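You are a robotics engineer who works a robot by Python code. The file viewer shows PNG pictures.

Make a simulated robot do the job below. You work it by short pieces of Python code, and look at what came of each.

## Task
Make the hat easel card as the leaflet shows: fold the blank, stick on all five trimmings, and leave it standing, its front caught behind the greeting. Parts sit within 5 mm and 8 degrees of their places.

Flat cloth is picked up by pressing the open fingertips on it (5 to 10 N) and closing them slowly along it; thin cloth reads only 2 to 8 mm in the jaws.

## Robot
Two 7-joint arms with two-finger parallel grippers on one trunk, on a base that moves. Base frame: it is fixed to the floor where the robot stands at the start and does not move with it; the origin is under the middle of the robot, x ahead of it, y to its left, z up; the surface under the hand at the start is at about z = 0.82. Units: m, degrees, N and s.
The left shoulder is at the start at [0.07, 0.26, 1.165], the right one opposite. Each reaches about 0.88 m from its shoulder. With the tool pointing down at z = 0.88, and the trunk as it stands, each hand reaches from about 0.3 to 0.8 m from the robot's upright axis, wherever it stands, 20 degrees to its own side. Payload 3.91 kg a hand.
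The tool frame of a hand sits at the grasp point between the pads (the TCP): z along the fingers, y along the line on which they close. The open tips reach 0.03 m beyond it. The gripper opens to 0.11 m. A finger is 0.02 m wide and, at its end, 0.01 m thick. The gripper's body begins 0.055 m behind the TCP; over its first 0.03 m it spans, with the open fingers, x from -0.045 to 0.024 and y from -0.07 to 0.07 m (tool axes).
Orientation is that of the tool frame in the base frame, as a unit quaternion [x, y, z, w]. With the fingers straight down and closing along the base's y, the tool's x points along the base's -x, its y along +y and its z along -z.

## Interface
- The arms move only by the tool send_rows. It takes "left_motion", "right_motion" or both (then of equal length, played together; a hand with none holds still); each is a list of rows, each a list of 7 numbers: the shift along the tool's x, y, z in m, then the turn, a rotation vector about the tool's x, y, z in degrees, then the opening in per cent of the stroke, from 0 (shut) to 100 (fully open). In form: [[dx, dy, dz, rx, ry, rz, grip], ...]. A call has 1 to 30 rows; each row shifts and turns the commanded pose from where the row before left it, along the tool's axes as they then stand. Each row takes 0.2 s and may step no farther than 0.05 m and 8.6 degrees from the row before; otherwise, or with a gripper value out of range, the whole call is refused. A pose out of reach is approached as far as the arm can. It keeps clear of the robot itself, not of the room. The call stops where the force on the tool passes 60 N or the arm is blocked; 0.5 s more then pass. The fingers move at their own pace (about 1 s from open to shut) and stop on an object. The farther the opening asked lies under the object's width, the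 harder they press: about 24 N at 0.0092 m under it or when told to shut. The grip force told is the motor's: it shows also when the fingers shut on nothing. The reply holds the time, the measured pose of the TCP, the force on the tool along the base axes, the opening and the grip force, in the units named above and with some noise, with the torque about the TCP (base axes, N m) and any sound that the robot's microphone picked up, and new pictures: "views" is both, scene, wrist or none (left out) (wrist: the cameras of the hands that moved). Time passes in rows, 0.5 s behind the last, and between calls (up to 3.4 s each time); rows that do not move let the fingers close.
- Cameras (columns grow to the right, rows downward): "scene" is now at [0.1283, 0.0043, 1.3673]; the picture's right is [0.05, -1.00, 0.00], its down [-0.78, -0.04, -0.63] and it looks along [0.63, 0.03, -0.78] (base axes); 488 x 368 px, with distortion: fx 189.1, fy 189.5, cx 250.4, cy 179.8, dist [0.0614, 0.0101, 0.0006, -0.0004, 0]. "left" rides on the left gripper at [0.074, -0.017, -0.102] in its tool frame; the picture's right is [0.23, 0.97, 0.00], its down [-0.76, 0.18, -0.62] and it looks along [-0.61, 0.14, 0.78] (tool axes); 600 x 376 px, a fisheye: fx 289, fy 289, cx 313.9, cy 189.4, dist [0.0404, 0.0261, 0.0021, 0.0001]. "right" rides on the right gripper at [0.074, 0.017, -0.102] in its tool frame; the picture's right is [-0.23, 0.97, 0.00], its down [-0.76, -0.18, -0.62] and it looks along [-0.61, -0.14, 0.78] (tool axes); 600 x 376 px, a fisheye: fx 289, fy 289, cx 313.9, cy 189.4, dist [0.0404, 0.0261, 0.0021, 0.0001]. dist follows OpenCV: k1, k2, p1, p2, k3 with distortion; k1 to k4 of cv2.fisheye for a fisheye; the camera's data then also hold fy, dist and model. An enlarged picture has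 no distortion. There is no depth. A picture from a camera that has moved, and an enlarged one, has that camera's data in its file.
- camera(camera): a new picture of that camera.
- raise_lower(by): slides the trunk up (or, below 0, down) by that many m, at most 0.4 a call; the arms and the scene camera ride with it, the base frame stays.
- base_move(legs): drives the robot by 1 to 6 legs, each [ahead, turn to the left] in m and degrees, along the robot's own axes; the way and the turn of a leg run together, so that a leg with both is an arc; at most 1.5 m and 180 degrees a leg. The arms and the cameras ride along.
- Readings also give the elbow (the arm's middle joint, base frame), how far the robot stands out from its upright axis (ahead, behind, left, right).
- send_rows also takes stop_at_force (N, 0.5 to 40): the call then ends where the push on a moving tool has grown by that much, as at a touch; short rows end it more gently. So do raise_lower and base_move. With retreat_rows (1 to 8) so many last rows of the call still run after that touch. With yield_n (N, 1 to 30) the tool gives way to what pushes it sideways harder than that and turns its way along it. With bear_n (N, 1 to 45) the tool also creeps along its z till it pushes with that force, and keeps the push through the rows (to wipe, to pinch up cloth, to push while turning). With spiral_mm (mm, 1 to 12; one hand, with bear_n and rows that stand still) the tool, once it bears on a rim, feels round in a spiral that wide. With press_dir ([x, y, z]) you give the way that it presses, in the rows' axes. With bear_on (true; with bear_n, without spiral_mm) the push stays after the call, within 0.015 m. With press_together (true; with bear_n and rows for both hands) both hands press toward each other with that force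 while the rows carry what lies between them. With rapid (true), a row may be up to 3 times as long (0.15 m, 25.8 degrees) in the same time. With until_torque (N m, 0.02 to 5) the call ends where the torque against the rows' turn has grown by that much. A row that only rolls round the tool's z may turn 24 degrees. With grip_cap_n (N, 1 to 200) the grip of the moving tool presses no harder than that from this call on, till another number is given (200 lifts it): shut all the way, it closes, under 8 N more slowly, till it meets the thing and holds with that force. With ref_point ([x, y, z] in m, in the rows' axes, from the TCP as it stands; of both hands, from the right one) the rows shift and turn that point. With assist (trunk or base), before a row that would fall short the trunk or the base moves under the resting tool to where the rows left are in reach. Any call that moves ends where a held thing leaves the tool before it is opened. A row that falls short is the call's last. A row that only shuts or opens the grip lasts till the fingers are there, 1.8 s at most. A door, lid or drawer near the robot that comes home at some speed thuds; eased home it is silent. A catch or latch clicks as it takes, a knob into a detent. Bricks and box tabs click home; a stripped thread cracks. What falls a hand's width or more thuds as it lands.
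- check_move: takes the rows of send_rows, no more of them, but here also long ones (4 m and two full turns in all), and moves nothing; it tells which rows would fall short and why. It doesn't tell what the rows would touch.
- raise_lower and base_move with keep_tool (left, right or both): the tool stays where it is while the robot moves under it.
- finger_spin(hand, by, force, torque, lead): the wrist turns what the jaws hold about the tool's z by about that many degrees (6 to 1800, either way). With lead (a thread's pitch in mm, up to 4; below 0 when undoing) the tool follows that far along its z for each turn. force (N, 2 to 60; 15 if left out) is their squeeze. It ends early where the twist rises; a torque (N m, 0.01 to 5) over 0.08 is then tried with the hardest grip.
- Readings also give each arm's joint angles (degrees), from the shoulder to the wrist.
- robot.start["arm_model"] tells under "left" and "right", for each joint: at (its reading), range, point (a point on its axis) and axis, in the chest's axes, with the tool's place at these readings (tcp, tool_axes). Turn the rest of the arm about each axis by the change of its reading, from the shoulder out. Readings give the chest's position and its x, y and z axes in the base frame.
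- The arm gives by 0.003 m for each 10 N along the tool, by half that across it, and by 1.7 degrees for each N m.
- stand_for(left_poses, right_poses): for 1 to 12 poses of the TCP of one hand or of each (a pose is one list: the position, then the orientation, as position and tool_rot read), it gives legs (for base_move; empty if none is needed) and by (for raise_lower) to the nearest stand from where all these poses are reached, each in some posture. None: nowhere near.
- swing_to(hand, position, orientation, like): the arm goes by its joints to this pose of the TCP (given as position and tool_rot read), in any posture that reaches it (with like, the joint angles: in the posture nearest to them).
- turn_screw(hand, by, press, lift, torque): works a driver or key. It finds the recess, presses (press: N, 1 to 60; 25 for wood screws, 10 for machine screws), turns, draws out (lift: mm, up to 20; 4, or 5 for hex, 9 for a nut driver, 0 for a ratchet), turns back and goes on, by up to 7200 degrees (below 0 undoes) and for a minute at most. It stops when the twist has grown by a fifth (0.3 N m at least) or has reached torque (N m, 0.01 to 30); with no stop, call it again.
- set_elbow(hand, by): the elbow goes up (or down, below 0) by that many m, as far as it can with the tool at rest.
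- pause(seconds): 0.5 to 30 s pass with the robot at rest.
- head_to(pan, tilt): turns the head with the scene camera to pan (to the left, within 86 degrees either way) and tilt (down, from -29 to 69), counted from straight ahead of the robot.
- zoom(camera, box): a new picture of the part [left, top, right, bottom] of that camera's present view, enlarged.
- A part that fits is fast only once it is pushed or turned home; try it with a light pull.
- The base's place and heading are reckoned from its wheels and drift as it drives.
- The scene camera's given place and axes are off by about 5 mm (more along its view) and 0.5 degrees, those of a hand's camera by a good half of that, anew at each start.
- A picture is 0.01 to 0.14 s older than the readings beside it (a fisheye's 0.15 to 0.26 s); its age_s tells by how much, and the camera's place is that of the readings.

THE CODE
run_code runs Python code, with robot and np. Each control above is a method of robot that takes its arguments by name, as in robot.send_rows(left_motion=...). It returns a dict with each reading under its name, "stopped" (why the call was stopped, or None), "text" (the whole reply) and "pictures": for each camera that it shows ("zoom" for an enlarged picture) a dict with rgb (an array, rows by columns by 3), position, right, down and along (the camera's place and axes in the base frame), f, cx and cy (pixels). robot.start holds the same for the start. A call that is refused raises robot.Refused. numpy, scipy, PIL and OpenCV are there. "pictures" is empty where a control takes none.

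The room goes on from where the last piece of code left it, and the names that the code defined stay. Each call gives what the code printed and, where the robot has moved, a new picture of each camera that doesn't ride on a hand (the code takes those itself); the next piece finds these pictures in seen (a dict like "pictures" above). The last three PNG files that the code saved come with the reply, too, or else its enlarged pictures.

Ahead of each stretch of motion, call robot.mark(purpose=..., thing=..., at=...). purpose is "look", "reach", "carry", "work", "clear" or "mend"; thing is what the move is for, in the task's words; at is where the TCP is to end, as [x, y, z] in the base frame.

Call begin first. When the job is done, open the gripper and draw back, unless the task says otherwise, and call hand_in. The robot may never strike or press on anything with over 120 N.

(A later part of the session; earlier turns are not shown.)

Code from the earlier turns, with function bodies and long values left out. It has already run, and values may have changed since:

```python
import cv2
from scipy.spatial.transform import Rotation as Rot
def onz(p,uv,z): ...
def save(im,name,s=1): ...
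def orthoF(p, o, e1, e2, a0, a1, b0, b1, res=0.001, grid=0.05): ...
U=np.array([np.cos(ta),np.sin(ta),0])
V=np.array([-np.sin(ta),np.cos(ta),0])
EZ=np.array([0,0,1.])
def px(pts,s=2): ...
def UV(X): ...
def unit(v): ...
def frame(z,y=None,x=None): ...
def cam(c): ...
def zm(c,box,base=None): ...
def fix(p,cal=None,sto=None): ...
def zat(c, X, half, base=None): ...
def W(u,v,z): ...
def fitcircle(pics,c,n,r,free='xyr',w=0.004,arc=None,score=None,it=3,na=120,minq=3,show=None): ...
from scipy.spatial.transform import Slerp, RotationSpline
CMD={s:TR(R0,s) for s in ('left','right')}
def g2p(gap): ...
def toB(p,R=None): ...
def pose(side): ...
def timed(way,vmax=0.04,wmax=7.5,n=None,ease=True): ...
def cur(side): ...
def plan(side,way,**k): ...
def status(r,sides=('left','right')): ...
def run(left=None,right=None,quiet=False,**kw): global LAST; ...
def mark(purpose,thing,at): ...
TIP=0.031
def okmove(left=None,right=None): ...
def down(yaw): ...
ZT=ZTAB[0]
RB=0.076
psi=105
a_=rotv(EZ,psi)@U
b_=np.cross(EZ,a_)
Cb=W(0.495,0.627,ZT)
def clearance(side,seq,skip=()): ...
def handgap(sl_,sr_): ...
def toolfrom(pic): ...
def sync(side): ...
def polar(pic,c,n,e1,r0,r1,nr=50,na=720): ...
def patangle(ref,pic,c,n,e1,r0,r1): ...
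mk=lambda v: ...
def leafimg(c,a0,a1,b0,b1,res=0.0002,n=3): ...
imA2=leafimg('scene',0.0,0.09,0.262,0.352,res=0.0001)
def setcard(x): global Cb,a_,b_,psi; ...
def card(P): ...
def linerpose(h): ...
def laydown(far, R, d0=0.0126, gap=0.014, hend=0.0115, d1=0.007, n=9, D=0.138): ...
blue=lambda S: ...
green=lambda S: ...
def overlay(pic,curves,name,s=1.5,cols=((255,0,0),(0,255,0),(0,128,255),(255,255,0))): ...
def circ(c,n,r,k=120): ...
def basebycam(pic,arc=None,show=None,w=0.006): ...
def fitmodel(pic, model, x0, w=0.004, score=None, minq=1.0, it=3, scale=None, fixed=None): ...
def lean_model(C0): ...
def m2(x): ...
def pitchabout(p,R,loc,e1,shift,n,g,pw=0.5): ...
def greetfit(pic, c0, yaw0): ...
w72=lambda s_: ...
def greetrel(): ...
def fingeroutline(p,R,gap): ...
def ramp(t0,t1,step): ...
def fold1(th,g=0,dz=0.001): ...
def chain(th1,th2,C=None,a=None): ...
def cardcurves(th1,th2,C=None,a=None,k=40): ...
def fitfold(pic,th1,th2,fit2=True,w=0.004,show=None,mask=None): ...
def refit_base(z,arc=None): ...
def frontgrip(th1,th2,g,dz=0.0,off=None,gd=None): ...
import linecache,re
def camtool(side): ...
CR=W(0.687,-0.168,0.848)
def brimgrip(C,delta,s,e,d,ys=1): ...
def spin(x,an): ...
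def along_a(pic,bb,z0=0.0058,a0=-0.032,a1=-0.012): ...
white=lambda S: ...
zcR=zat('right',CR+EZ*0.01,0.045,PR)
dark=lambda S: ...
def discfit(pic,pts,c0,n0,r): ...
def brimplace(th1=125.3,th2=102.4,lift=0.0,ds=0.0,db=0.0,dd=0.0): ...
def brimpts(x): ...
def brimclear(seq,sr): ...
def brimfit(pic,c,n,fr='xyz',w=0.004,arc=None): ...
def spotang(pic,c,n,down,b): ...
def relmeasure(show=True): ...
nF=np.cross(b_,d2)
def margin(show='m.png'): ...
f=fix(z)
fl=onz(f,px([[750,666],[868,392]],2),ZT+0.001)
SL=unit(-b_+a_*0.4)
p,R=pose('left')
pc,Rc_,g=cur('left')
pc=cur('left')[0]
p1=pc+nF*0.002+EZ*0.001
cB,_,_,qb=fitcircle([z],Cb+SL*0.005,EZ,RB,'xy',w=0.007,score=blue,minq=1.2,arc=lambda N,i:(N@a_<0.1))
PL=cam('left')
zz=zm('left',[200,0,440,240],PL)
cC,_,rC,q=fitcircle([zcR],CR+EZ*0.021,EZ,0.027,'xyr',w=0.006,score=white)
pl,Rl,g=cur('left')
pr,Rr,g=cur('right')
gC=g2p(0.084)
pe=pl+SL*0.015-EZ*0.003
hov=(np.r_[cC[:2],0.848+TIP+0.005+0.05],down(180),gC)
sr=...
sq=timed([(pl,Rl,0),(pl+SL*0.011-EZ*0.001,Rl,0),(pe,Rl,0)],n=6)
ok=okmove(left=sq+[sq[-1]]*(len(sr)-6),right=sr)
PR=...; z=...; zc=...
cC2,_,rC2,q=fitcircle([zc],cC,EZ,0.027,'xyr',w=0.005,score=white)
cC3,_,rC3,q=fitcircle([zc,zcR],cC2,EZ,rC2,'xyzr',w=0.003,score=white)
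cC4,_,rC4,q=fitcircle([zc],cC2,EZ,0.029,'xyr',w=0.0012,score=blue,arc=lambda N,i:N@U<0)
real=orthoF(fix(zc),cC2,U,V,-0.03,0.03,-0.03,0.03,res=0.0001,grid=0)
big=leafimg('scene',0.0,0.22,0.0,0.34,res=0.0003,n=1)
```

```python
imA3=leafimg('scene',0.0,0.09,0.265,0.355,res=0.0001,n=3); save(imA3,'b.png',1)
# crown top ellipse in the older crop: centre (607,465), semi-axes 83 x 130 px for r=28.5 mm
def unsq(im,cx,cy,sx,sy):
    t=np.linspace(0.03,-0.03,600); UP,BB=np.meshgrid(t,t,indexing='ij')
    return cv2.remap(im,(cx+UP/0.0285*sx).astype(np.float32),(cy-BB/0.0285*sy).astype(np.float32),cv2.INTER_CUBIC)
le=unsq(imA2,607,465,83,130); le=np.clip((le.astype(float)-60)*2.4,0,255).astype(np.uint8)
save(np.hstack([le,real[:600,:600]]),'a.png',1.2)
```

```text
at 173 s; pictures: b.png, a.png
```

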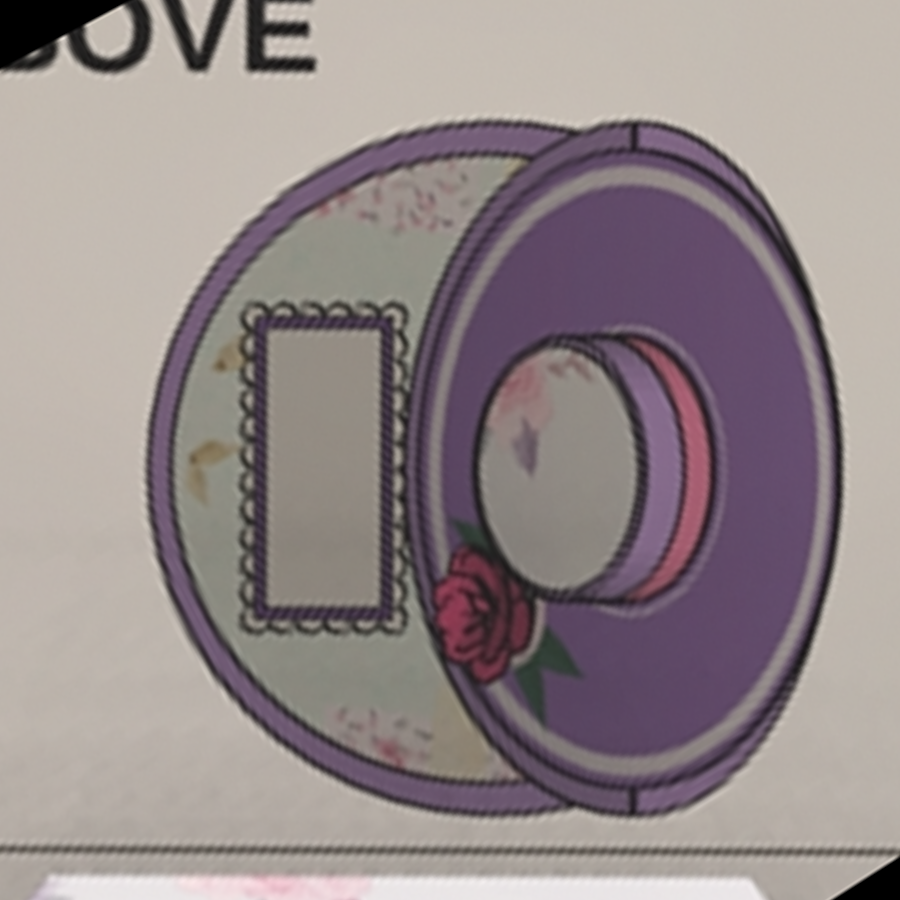

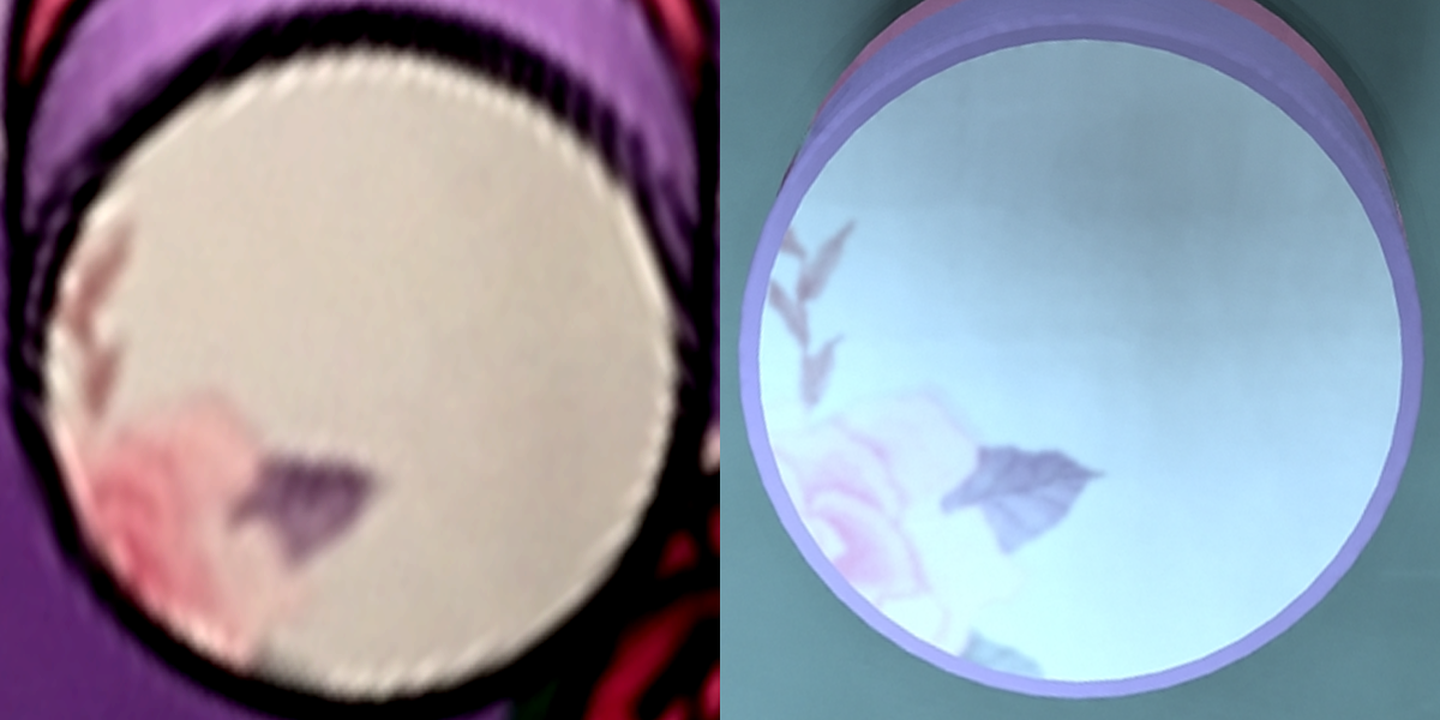

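```python
RCW=0.02675; CREF=polar(zc,cC2,EZ,U,0.008,0.0255)
a,b=toolfrom(PR); pG=cC3+EZ*(TIP-0.0152); pc,Rc_,g=cur('right'); pT=pc+(pG-a); RT=down(180)@b.T@Rc_; print((pT-pc)*1000)
sr=plan('right',[(pT+EZ*0.025,RT,gC),(pT,RT,g2p(0.076))],n=6); print(okmove(right=sr)[0])
mark('reach','crown',pT)
r=run(right=sr,stop_at_force=5)
PR=cam('right'); a,b=toolfrom(PR); zc=zat('right',cC3,0.05,PR); c_,_,_,q=fitcircle([zc],cC3,EZ,RCW,'xyz',w=0.005,score=white); ct=((c_-a)@b*1000).round(1); print('crown top in tool',ct,q); save(zc['rgb'],'c.png',1.5)
```

```text
[ -5.5372  -8.5808 -48.3154]
True
right uvz [ 0.6894 -0.1729  0.8851] err mm [ 3.6  0.6 -0.6] deg 0.12 F [0.0, -0.6, 0.6] T [0.01, 0.03, 0.02] gap 0.0769 0.1 q [75.2, 103.0, -105.2, 93.5, -60.3, 1.7, -63.7]
t 175.5 stopped None chest z 1.262 ["right joints allow a turn about the tool's z of: [240.0, -110.0]"]
crown top in tool [-0.4  0.7 17.7] (120, 112, 0.02)
at 176 s; pictures: scene, c.png
```

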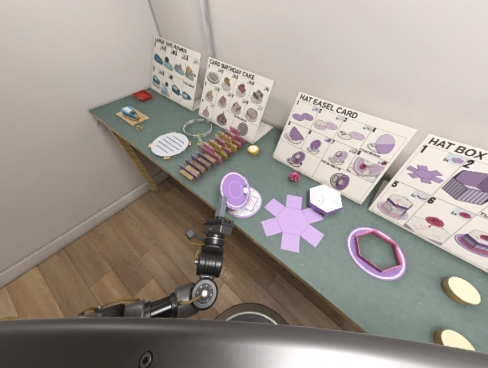

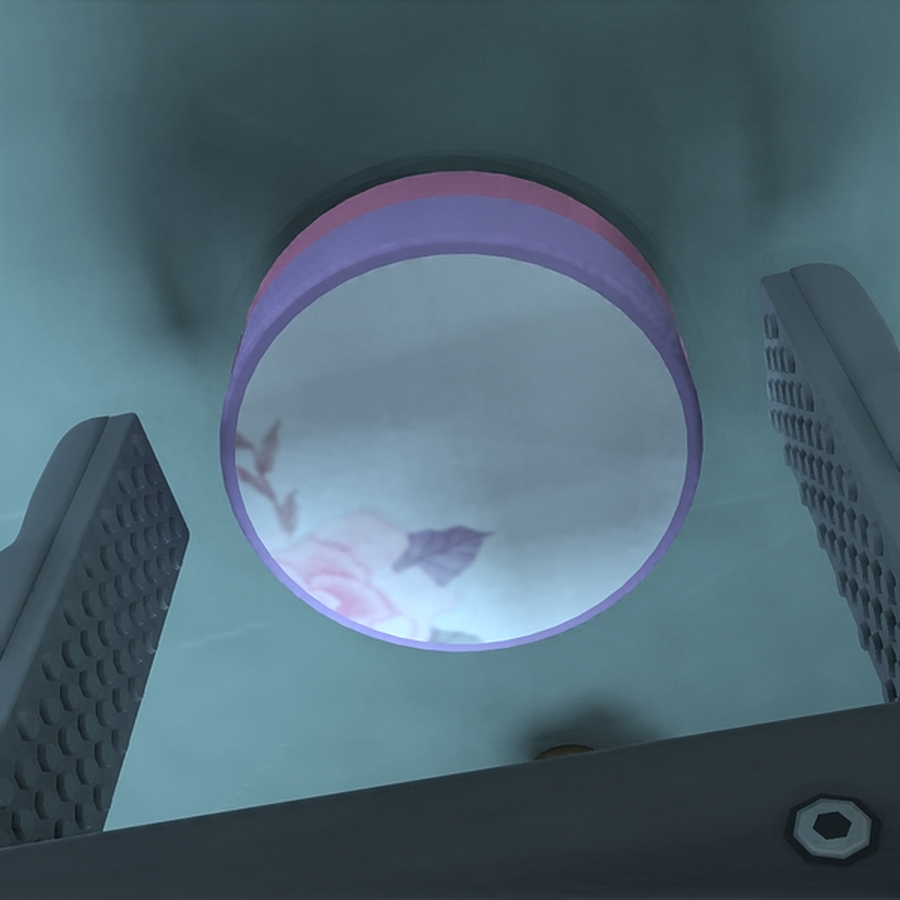

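```python
pc,Rc_,g=cur('right')
mark('reach','crown',pc)
r=run(right=[(pc,Rc_,g2p(0.045))]*5,grip_cap_n=12)
PR=cam('right'); a,b=toolfrom(PR); zc=zat('right',cC3,0.05,PR); c_,n_,_,q=fitcircle([zc],a+b@[0,0,0.0177],-b[:,2],RCW,'xyzab',w=0.003,score=white); CT=(c_-a)@b; print('crown top in tool',(CT*1000).round(1),(n_@b).round(3),q,patangle(CREF,zc,c_,n_,b[:,0],0.008,0.0255)); save(zc['rgb'],'c.png',1.5)
# card now
zs=zat('scene',Cb+SL*0.022,0.1); Cb=Cb+SL*0.023; refit_base(zs,arc=lambda N,i:(N@a_<0.1)); print(UV(Cb),psi)
H,d1,Rg,d2=chain(125.3,102.4); nF=np.cross(b_,d2); up_=-d2
zs=zat('scene',Rg,0.09); cBm,nBm,q=brimfit(zs,Rg+nF*0.002,nF,'xyzab',w=0.005); d=cBm-Rg; print('brim',np.round([d@up_*1e3,d@b_*1e3,d@nF*1e3],1),np.degrees([nBm@d2,nBm@b_]),q)
```

```text
right uvz [ 0.6892 -0.1734  0.8867] err mm [3.3 0.2 1. ] deg 0.16 F [0.04, -0.36, 0.29] T [-0.05, 0.02, 0.04] gap 0.0565 11.1 q [75.1, 103.0, -104.9, 93.5, -60.4, 1.6, -63.5]
t 177.8 stopped None chest z 1.262 ["right joints allow a turn about the tool's z of: [240.0, -110.0]"]
crown top in tool [-0.1  0.2 17.3] [-0.003 -0.001 -1.   ] (120, 113, 0.02) (np.float64(0.06574314832687378), np.float32(0.97405565))
base moved [ 0.2 -0.1  0. ] yaw -0.07 (56, 56) (63, 63, 0.07)
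[0.515  0.6382 0.8197] 105.44728837272356
brim [1.3 1.5 2.9] [-0.3298  0.2459] (113, 113, 0.06)
at 178 s; pictures: scene, c.png
```

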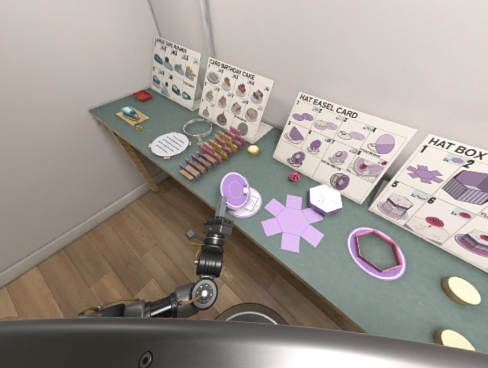

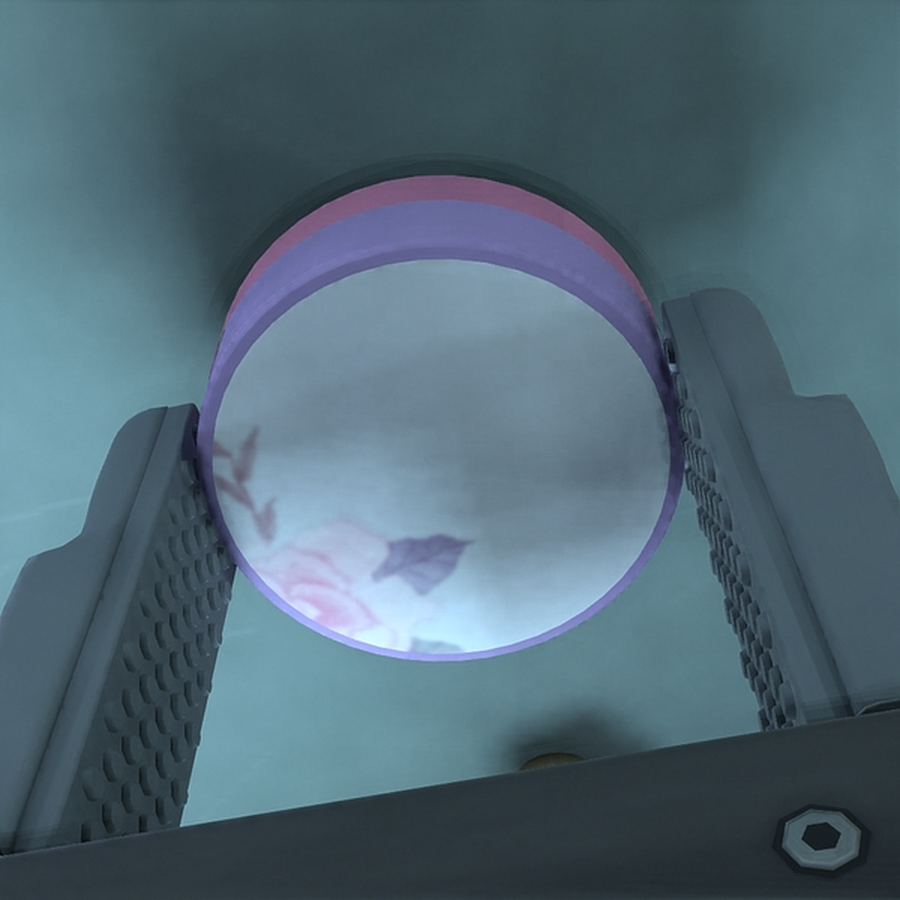

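```python
gh=cur('right')[2]; CB=np.array([0,0.0002,0.038]); Rcr=frame(-nF,x=up_); cBm=Rg+up_*0.001+b_*0.0006+nF*0.002
def crownat(l): return (cBm+nF*l-Rcr@CB,Rcr,gh)
pr,Rr,g=cur('right'); sl_=Slerp([0,1],Rot.from_matrix([Rr,Rcr]))
way=[(pr+EZ*0.045,Rr,gh),(W(0.672,0.05,0.985),sl_(0.25).as_matrix(),gh),(W(0.60,0.40,0.995),sl_(0.8).as_matrix(),gh),crownat(0.06),crownat(0.015)]
sr=plan('right',way,vmax=0.046,wmax=8.2); ok=okmove(right=sr); print(len(sr),ok,clearance('right',sr,['card','crown']))
fin=crownat(0); print('gap to left, shut / opened',handgap([cur('left')],[(fin[0],fin[1],g2p(0.057))]),handgap([cur('left')],[(fin[0],fin[1],g2p(0.068))]))
print([round(float((s_[0]+s_[1]@CB-cBm)@nF*1000)) for s_ in sr[-6:]])
if ok[0]:
    mark('carry','crown',fin[0])
    r=run(right=sr); status(r,['left'])
    PR=cam('right'); save(PR['rgb'],'b.png',2); zs=zat('scene',cBm+nF*0.02,0.1); save(zs['rgb'],'a.png',2)
```

```text
22 (True, 'every row is in reach') {}
gap to left, shut / opened 15 11
[182, 143, 103, 61, 31, 15]
right uvz [0.5186 0.6297 0.9154] err mm [ 2.   0.5 -0.3] deg 0.27 F [0.0, 0.2, 0.2] T [-0.01, 0.0, -0.04] gap 0.0565 10.8 q [62.4, 20.5, -80.9, 95.1, -39.7, -19.1, -107.9]
t 182.8 stopped None chest z 1.2618 ["right joints allow a turn about the tool's z of: [310.0, -90.0]"]
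left uvz [0.4229 0.6547 0.8924] err mm [0.9 0.4 1.7] deg 0.28 F [0.1, -0.1, 1.1] T [0.04, -0.06, -0.04] gap 0.0001 23.8 q [6.9, 17.2, -68.7, 93.9, 66.5, 9.4, -120.9]
t 182.8 stopped None chest z 1.2618 ["right joints allow a turn about the tool's z of: [310.0, -90.0]"]
at 183 s; pictures: scene, b.png, a.png
```

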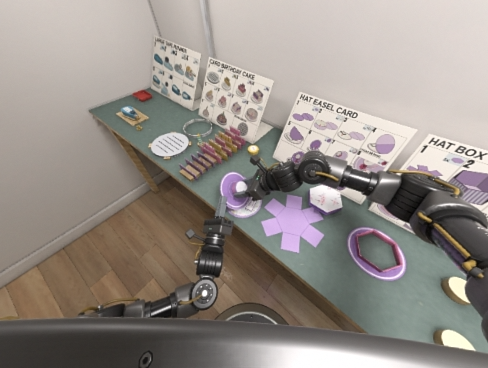

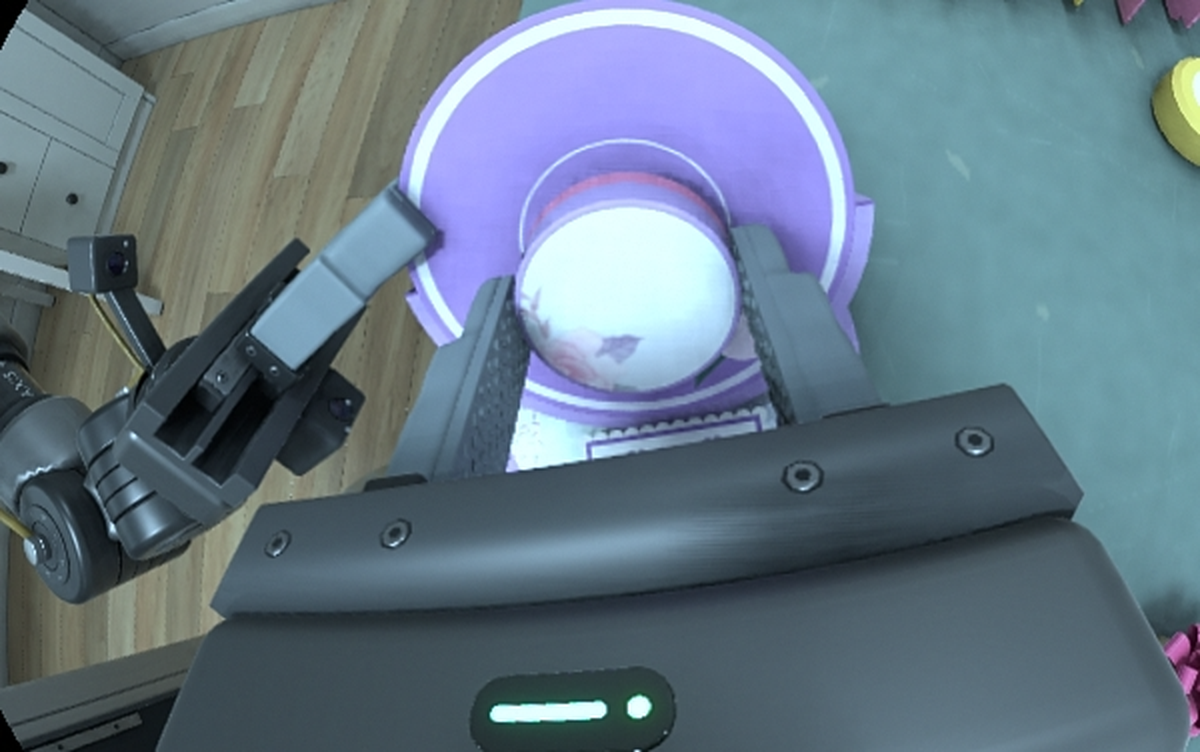

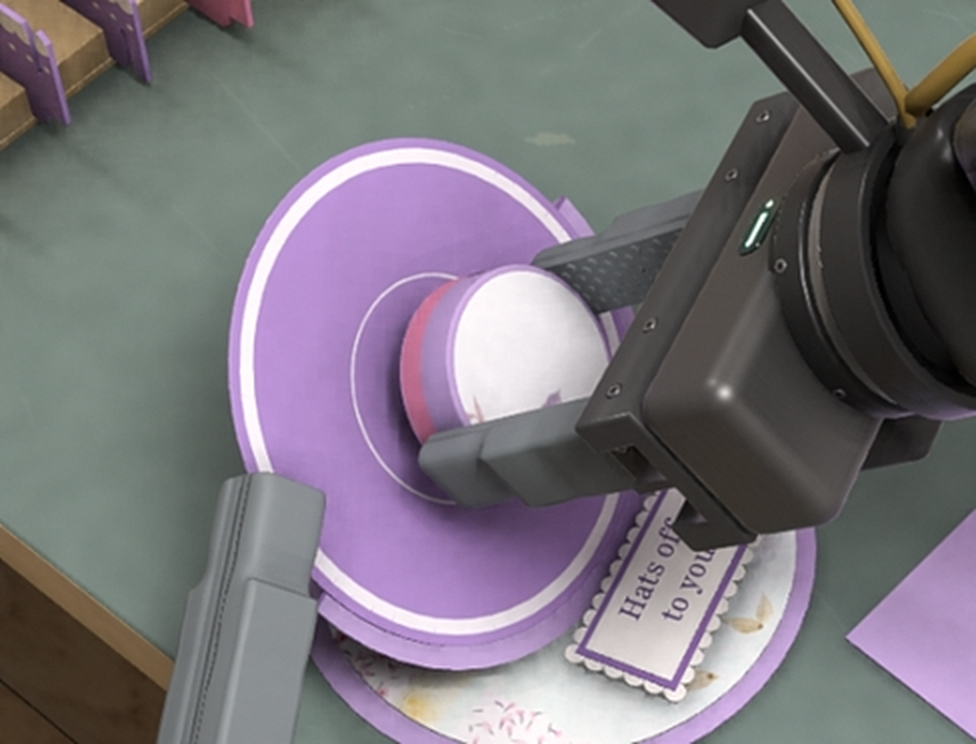

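```python
def crownrel(show=True):
    PR=cam('right'); a,b=toolfrom(PR); zb_=zat('right',cBm,0.085,PR); zc=zat('right',a+b@CT,0.045,PR)
    c,n,q=brimfit(zb_,cBm,nF,'xyzab',w=0.005); ct,nt,_,q2=fitcircle([zc],a+b@CT,-b[:,2],RCW,'xyzab',w=0.003,score=white)
    u_=unit(up_-n*(up_@n)); bb=np.cross(n,u_)*np.sign(np.cross(n,u_)@b_); d=ct-c
    # the ridge ends give the brim's own axis
    print('right: crown top rel. brim up,b,n',np.round([d@u_*1e3,d@bb*1e3,d@n*1e3],1),q,q2,'tilt',np.degrees([nt@u_,nt@bb]).round(2),'turn',np.round(patangle(CREF,zc,ct,nt,u_,0.008,0.0255),2),'in tool',((ct-a)@b*1000).round(1))
    zs=zat('scene',cBm+nF*0.01,0.09); c2_,n2_,q=brimfit(zs,cBm,nF,'xyz',w=0.004); ct2,_,_,q2=fitcircle([zs],ct+c2_-c,nF,RCW,'xy',w=0.004,score=white); d2_=ct2-c2_
    print('scene:',np.round([d2_@up_*1e3,d2_@b_*1e3,d2_@nF*1e3],1),q,q2)
    if show: overlay(zb_,[circ(c,n,0.0628),circ(ct,nt,RCW)],'a.png',1.5)
    return d@u_,d@bb,d@n,n,nt
e_=crownrel()
```

```text
right: crown top rel. brim up,b,n [-1.8 -1.  35.2] (110, 100, 0.05) (120, 119, 0.02) tilt [-0.32 -0.77] turn [0.35 0.97] in tool [-0.1  0.2 17.3]
scene: [-1.8 -0.1 35.2] (100, 93, 0.08) (82, 67, 0.08)
at 183 s; pictures: a.png
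```

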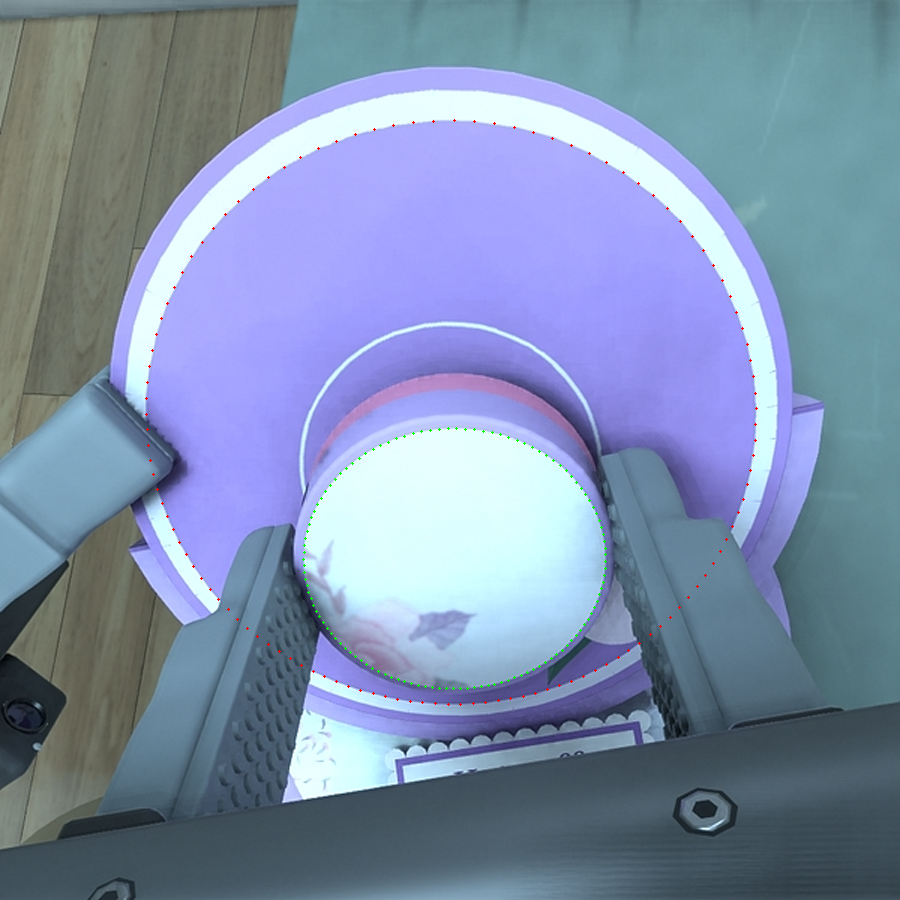

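```python
pc,Rc_,g=cur('right'); Rn=Rot.from_rotvec(np.cross(e_[4],e_[3])*0.7).as_matrix()@Rc_
piv=pc+Rc_@CB; p1=piv+up_*0.0013+b_*0.0003-nF*0.0122-Rn@CB
sr=plan('right',[(p1+nF*0.005,Rn,g),(p1,Rn,g)],n=5)
mark('carry','crown',p1-nF*0.002)
r=run(right=sr,stop_at_force=2.5)
e_=crownrel(False)
if abs(e_[0])<0.002 and abs(e_[1])<0.002:
    pc,Rc_,g=cur('right')
    mark('work','crown: press on',pc-nF*0.002)
    r=run(right=[(pc-nF*0.001,Rc_,g)]*12,bear_n=3.2); status(r,['left'])
    print('F n',np.array(r['right_mean force'])@nF)
    e_=crownrel()
```

```text
right uvz [0.5152 0.6393 0.9079] err mm [ 1.9  0.7 -0.6] deg 0.46 F [-1.2, -0.1, -0.8] T [0.0, -0.04, 0.02] gap 0.0565 11.8 q [61.9, 18.9, -81.3, 93.0, -38.7, -19.6, -108.6]
t 184.5 stopped None chest z 1.2618 ["right joints allow a turn about the tool's z of: [310.0, -100.0]"]
right: crown top rel. brim up,b,n [-0.2 -0.5 22.5] (109, 98, 0.06) (120, 113, 0.02) tilt [-0.33 -0.5 ] turn [0.09 0.87] in tool [-0.1  0.2 17.3]
scene: [-0.   0.5 22.5] (95, 91, 0.09) (80, 62, 0.09)
right uvz [0.5128 0.641  0.9067] err mm [ 0.   2.2 -1.2] deg 0.29 F [0.67, -1.69, 2.0] T [0.06, 0.01, 0.06] gap 0.0565 11.3 q [62.0, 18.3, -81.5, 92.4, -38.9, -19.7, -108.7]
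t 187.1 stopped None chest z 1.2619 ["right joints allow a turn about the tool's z of: [310.0, -100.0]"]
left uvz [0.4223 0.6552 0.8919] err mm [0.5 1.  1.2] deg 0.18 F [-0.27, 0.98, 0.28] T [0.11, -0.07, 0.08] gap 0.0001 24.3 q [6.9, 17.1, -68.6, 93.8, 66.5, 9.4, -121.0]
t 187.1 stopped None chest z 1.2619 ["right joints allow a turn about the tool's z of: [310.0, -100.0]"]
F n 2.6048502922262102
right: crown top rel. brim up,b,n [-0.7  0.1 20.9] (109, 95, 0.05) (120, 113, 0.02) tilt [-0.07  0.11] turn [0.12 0.95] in tool [-0.2  0.2 17.3]
scene: [-0.6  0.7 20.9] (93, 89, 0.1) (78, 62, 0.13)
at 187 s; pictures: scene, a.png
```

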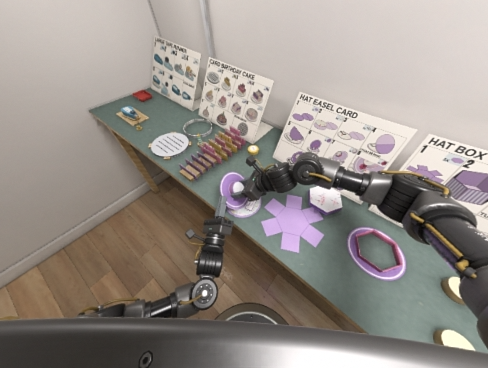

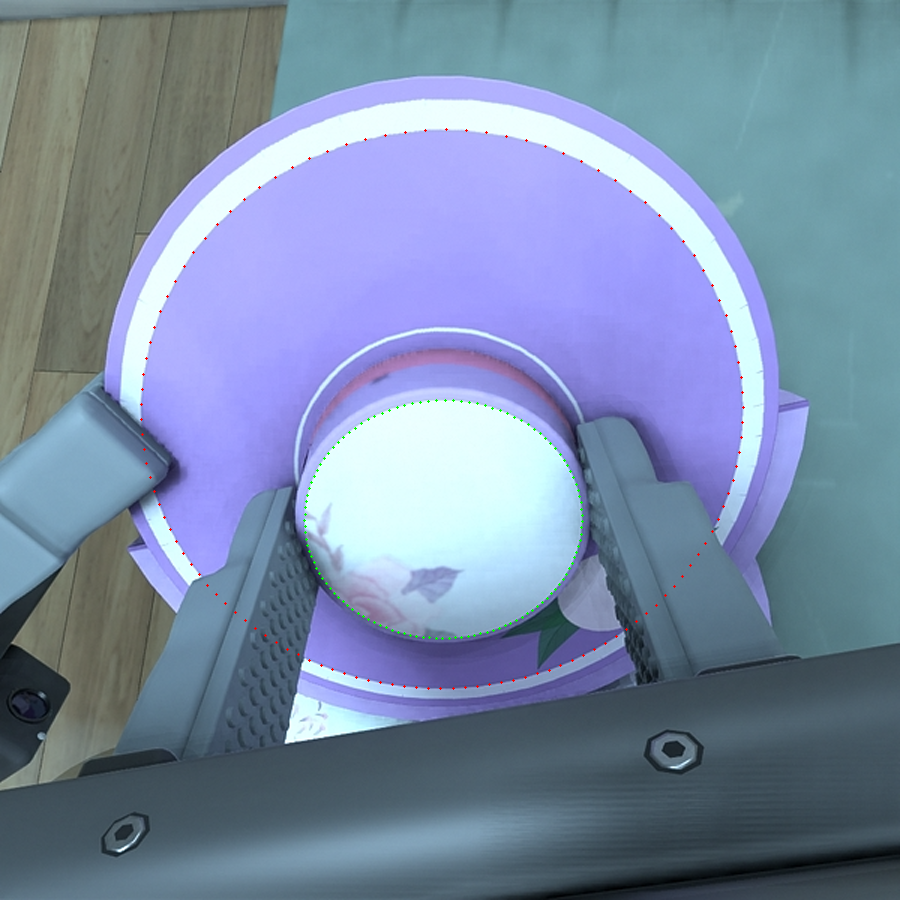

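```python
pc,Rc_,g=cur('right'); p0r=pose('right')[0]
mark('work','crown: try the bond',pc+nF*0.003)
r=run(right=[(pc+nF*0.001*k,Rc_,g) for k in (1,2,2.8,2.8,2.8)]); status(r,['left'])
print('F n',np.array(r['right_mean force'])@nF,'moved',(pose('right')[0]-p0r)@nF*1000)
e_=crownrel(False)
```

```text
right uvz [0.515  0.641  0.9073] err mm [ 2.1  3.8 -2.5] deg 0.28 F [-0.12, -0.29, 0.32] T [-0.01, -0.03, -0.01] gap 0.0565 11.1 q [62.1, 18.6, -81.5, 92.8, -39.1, -19.9, -108.4]
t 188.2 stopped None chest z 1.2618 ["right joints allow a turn about the tool's z of: [310.0, -100.0]"]
left uvz [0.4225 0.6543 0.8926] err mm [0.4 0.1 1.9] deg 0.28 F [-0.67, -0.58, 1.19] T [0.05, -0.03, -0.01] gap 0.0001 23.6 q [6.9, 17.2, -68.7, 93.9, 66.5, 9.4, -120.9]
t 188.2 stopped None chest z 1.2618 ["right joints allow a turn about the tool's z of: [310.0, -100.0]"]
F n 0.42819894804749753 moved 0.8019505282346593
right: crown top rel. brim up,b,n [-0.3 -0.2 21.6] (109, 97, 0.06) (120, 113, 0.02) tilt [-0.22 -0.02] turn [0.26 0.87] in tool [-0.2  0.2 17.3]
scene: [ 0.2  0.6 21.6] (93, 90, 0.06) (78, 62, 0.11)
at 188 s; pictures: scene, 776_zoom.png, 777_zoom.png, 779_zoom.png
```

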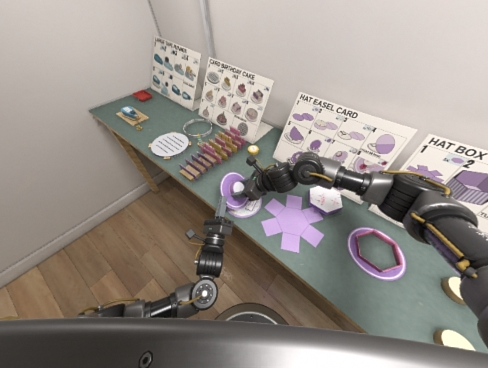

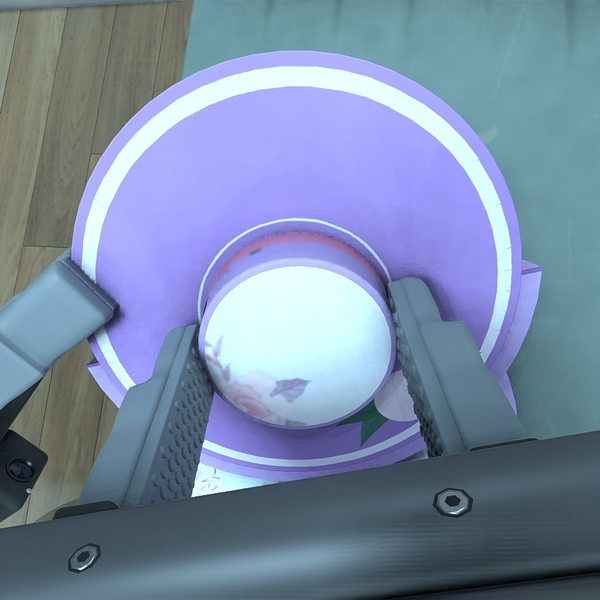

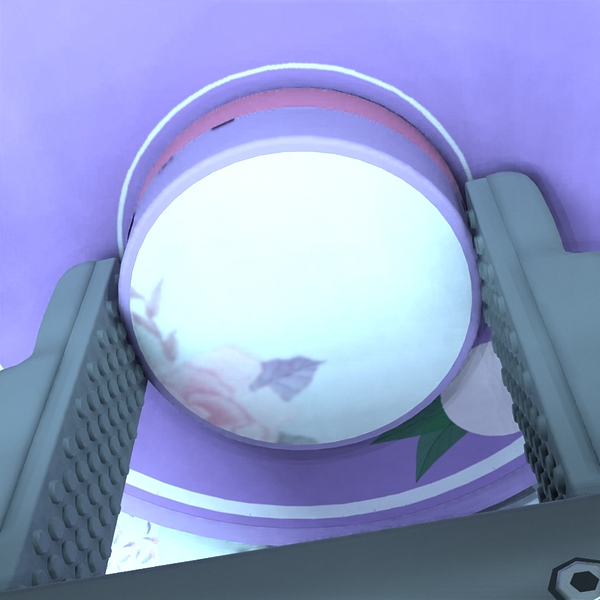

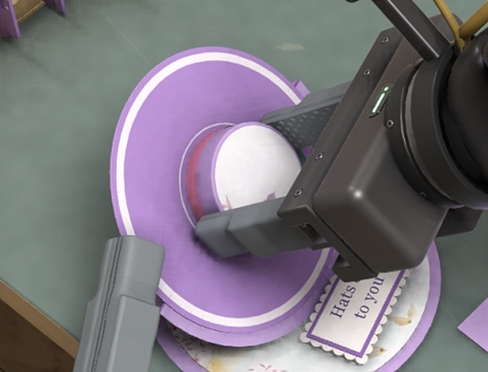

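```python
pc,Rc_,g=cur('right'); p0r=pose('right')[0]
r=run(right=[(pc+nF*0.001*k,Rc_,g) for k in (1,2,2.2,2.2,2.2)]); status(r,['left'])
print('F n',np.array(r['right_mean force'])@nF,'moved',(pose('right')[0]-p0r)@nF*1000)
e_=crownrel(True)
```

```text
right uvz [0.5138 0.6383 0.9083] err mm [ 0.2  3.1 -2.9] deg 0.28 F [-0.21, -0.26, 0.11] T [0.04, 0.0, 0.0] gap 0.0565 11.3 q [62.2, 18.8, -81.4, 93.3, -39.4, -20.0, -108.0]
t 189.3 stopped None chest z 1.2618 ["right joints allow a turn about the tool's z of: [310.0, -100.0]"]
left uvz [0.4224 0.6544 0.8926] err mm [0.4 0.2 1.9] deg 0.22 F [-0.01, -0.79, 1.23] T [0.04, -0.02, -0.04] gap 0.0001 23.9 q [6.9, 17.2, -68.7, 93.9, 66.4, 9.4, -120.9]
t 189.3 stopped None chest z 1.2618 ["right joints allow a turn about the tool's z of: [310.0, -100.0]"]
F n 0.2634644118623689 moved 2.3495462124469575
right: crown top rel. brim up,b,n [-0.6  0.2 23.3] (107, 97, 0.05) (120, 114, 0.02) tilt [-0.47 -0.3 ] turn [0.03 0.95] in tool [-0.2  0.2 17.3]
scene: [-0.1  0.7 23.3] (95, 91, 0.08) (76, 62, 0.11)
at 189 s; pictures: scene, a.png
```

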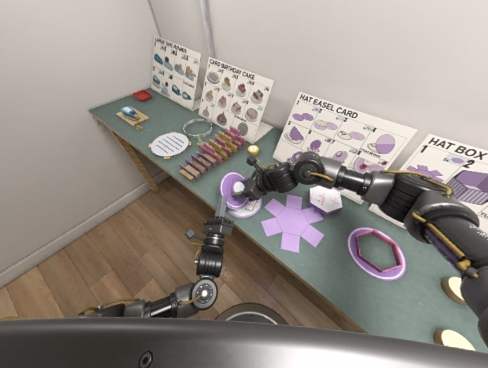

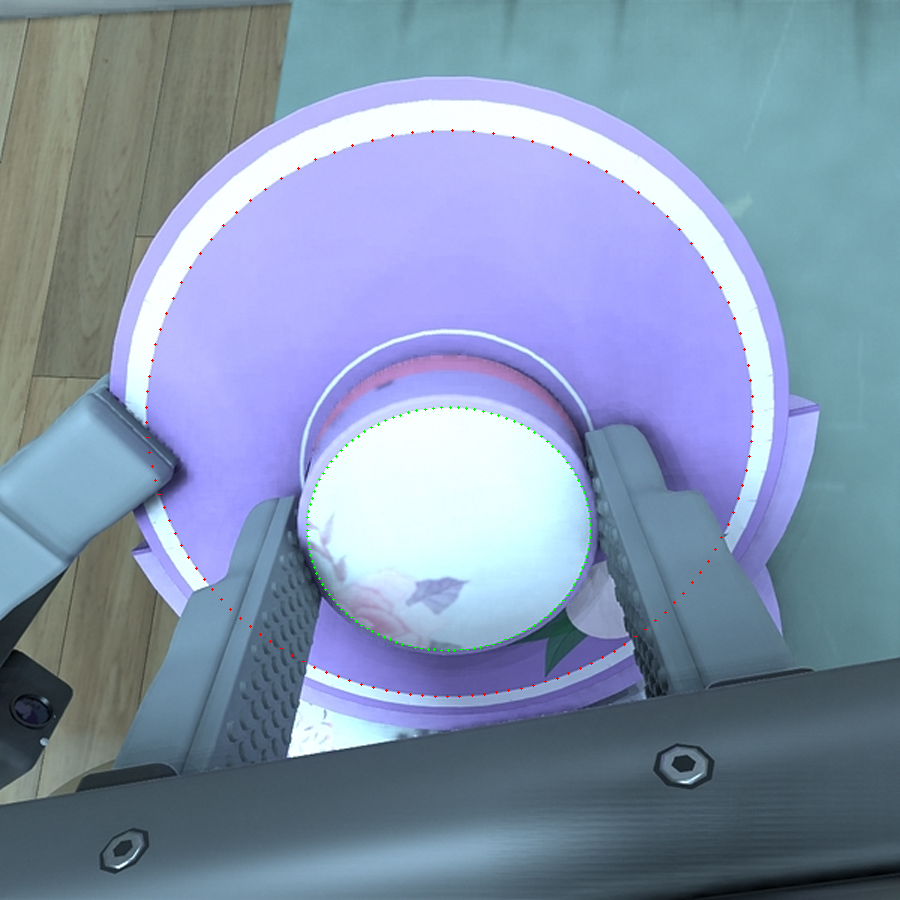

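```python
pc,Rc_,g=cur('right'); pd=unit(-nF*np.cos(0.22)-up_*np.sin(0.22)); p1=pc-nF*0.002+up_*0.0004-b_*0.0003
mark('mend','crown: press on',pc-nF*0.004)
r=run(right=[(p1,Rc_,g)]*14,bear_n=6,press_dir=[float(t_) for t_ in Rc_.T@pd]); status(r,['left'])
F=np.array(r['right_mean force']); print('F n',F@nF,'up',F@up_,'now',np.array(r['right_force'])@nF)
e_=crownrel(True); zs=zat('scene',cBm,0.11); save(zs['rgb'],'b.png',2)
```

```text
right uvz [0.5146 0.6419 0.9063] err mm [ 1.7  4.6 -3.9] deg 0.52 F [0.23, -3.09, 4.11] T [-0.01, 0.02, 0.12] gap 0.0565 11.2 q [61.8, 18.4, -81.5, 92.3, -38.5, -19.5, -109.0]
t 192.3 stopped None chest z 1.2618 ["right joints allow a turn about the tool's z of: [320.0, -100.0]"]
left uvz [0.4221 0.6566 0.8911] err mm [0.6 2.4 0.4] deg 0.28 F [0.06, 1.97, -0.36] T [0.09, -0.06, 0.15] gap 0.0001 24.0 q [6.9, 17.1, -68.6, 93.7, 66.6, 9.4, -121.0]
t 192.3 stopped None chest z 1.2618 ["right joints allow a turn about the tool's z of: [320.0, -100.0]"]
F n 5.0542690278427616 up 0.9577932869864414 now 5.834629355497483
right: crown top rel. brim up,b,n [-0.5 -0.3 21.1] (110, 95, 0.05) (120, 113, 0.02) tilt [-0.18  0.24] turn [0.29 0.91] in tool [-0.2  0.2 17.3]
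scene: [-0.4  0.2 21.1] (92, 91, 0.12) (80, 64, 0.09)
at 192 s; pictures: scene, a.png, b.png
```

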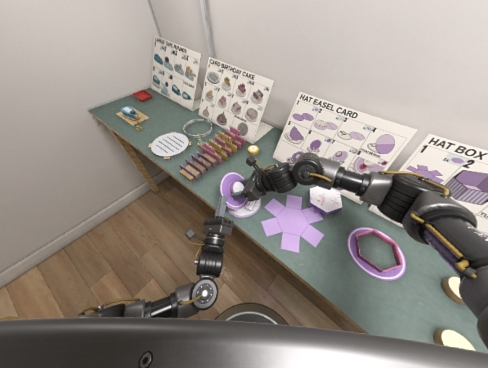

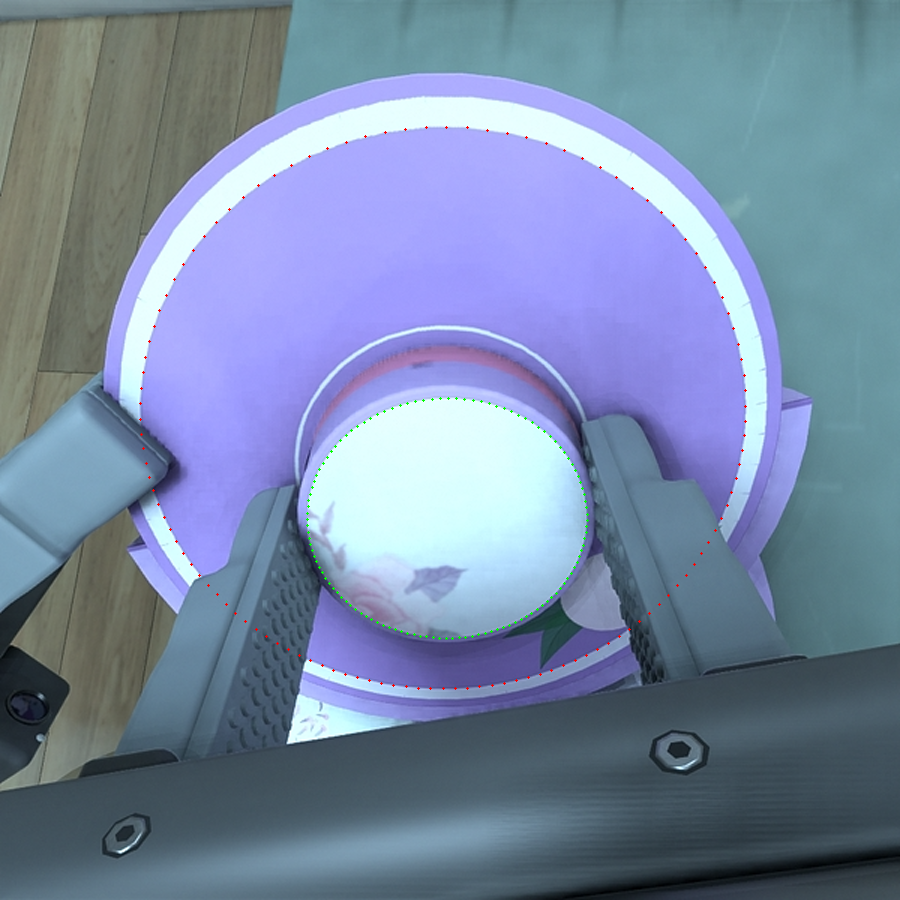

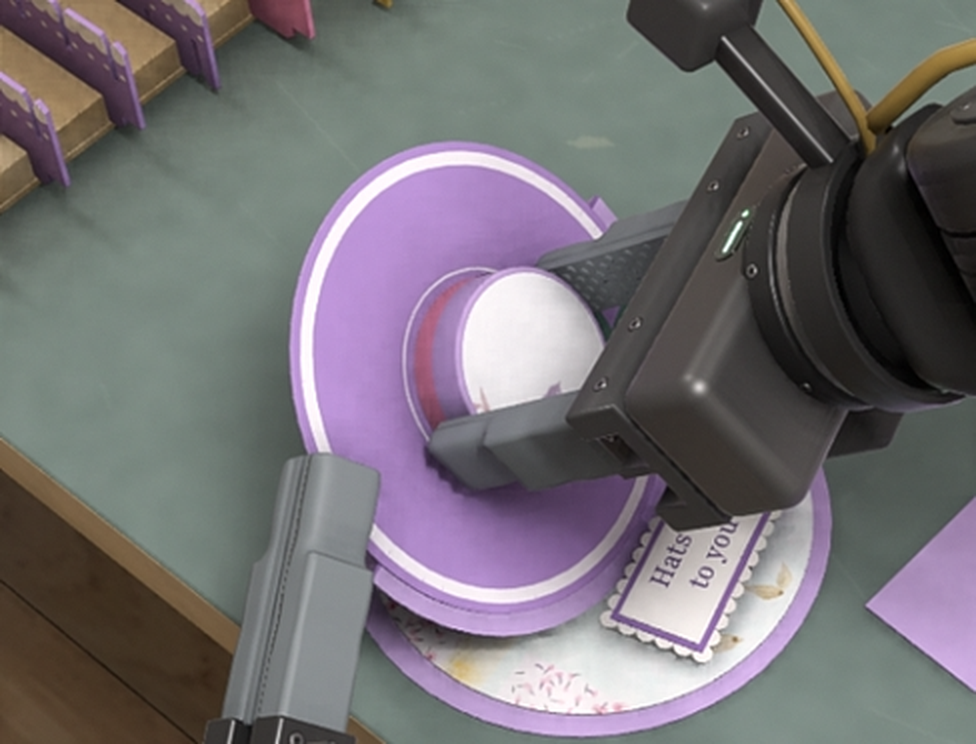

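```python
sync('right'); pc,Rc_,g=cur('right'); p0r=pose('right')[0]
mark('work','crown: try the bond',pc+nF*0.004)
r=run(right=[(pc+nF*0.001*k,Rc_,g) for k in (1.5,3,4.2,5,5,5)],stop_at_force=12); status(r,['left'])
print('F n',np.array(r['right_mean force'])@nF,'moved',(pose('right')[0]-p0r)@nF*1000)
e_=crownrel(True)
```

```text
right uvz [0.5144 0.6408 0.9065] err mm [-0.6  2.7 -3.2] deg 0.22 F [-0.02, 0.1, -0.1] T [-0.02, 0.0, 0.01] gap 0.0565 11.1 q [61.9, 18.6, -81.5, 92.7, -38.8, -19.7, -108.7]
t 193.8 stopped None chest z 1.2618 ["right joints allow a turn about the tool's z of: [310.0, -100.0]"]
left uvz [0.4224 0.6562 0.8913] err mm [0.8 1.9 0.6] deg 0.44 F [-0.46, -0.06, 0.76] T [-0.01, -0.07, 0.0] gap 0.0001 24.9 q [6.9, 17.2, -68.7, 93.9, 66.5, 9.4, -121.0]
t 193.8 stopped None chest z 1.2618 ["right joints allow a turn about the tool's z of: [310.0, -100.0]"]
F n -0.1415223791584004 moved 0.8673506973940929
right: crown top rel. brim up,b,n [-1.2 -0.6 21.1] (107, 97, 0.05) (120, 112, 0.02) tilt [-0.36  0.05] turn [0.17 0.93] in tool [-0.2  0.2 17.3]
scene: [-0.6 -0.  21.1] (93, 91, 0.06) (79, 60, 0.1)
at 194 s; pictures: scene, a.png
```

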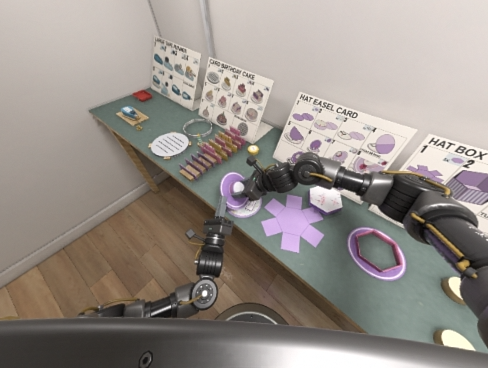

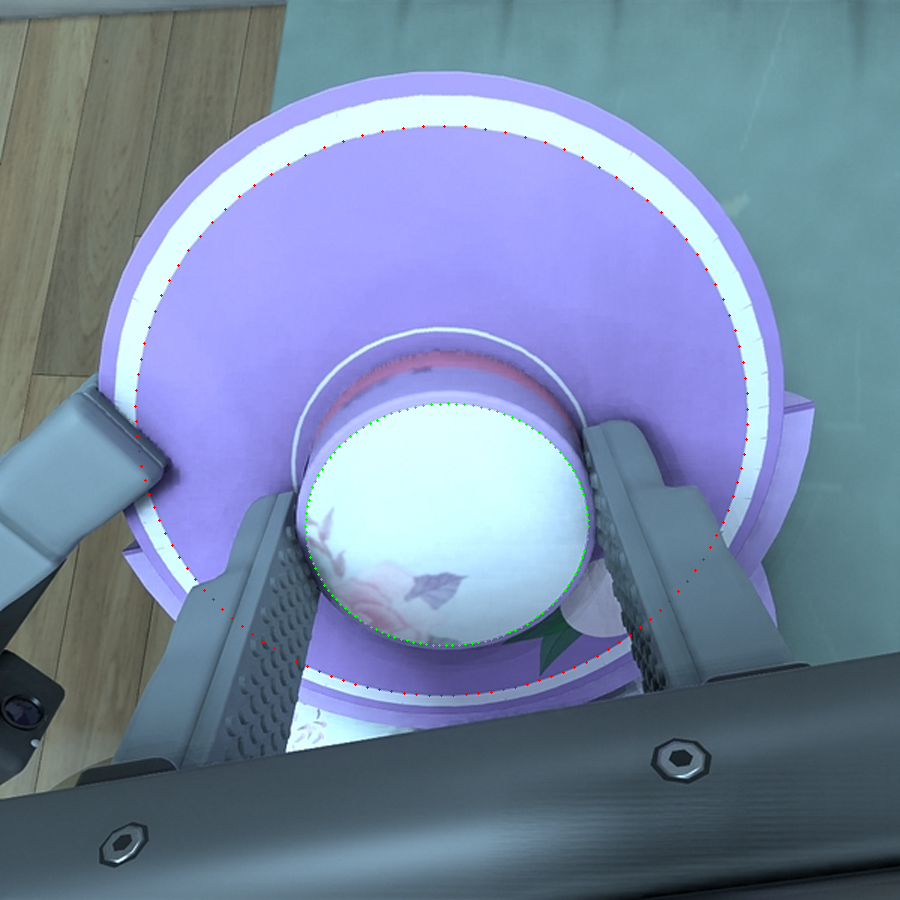

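```python
sync('right'); pc,Rc_,g=cur('right'); p0r=pose('right')[0]
r=run(right=[(pc+nF*0.001*k,Rc_,g) for k in (1,2,2,2,2)]); status(r,['left'])
print('F n',np.array(r['right_mean force'])@nF,'moved',(pose('right')[0]-p0r)@nF*1000)
e_=crownrel(True)
```

```text
right uvz [0.5157 0.6385 0.9091] err mm [ 0.7 -1.   1.3] deg 0.26 F [0.43, 0.08, -0.05] T [0.01, -0.02, -0.03] gap 0.0565 11.3 q [62.0, 18.8, -81.4, 93.1, -38.9, -19.8, -108.5]
t 194.9 stopped None chest z 1.2618 ["right joints allow a turn about the tool's z of: [310.0, -90.0]"]
left uvz [0.4219 0.6561 0.8921] err mm [0.3 2.  1.4] deg 0.44 F [-0.1, -0.87, 1.66] T [-0.02, 0.01, -0.02] gap 0.0001 23.8 q [6.9, 17.2, -68.7, 93.9, 66.4, 9.4, -120.9]
t 194.9 stopped None chest z 1.2618 ["right joints allow a turn about the tool's z of: [310.0, -90.0]"]
F n -0.08699819193798927 moved 3.608064468420186
right: crown top rel. brim up,b,n [-0.9 -0.4 22.8] (108, 96, 0.05) (120, 113, 0.02) tilt [-0.8  -0.34] turn [0.11 0.97] in tool [-0.2  0.2 17.3]
scene: [-0.6  0.6 22.8] (95, 90, 0.08) (79, 65, 0.09)
at 195 s; pictures: scene, a.png
```

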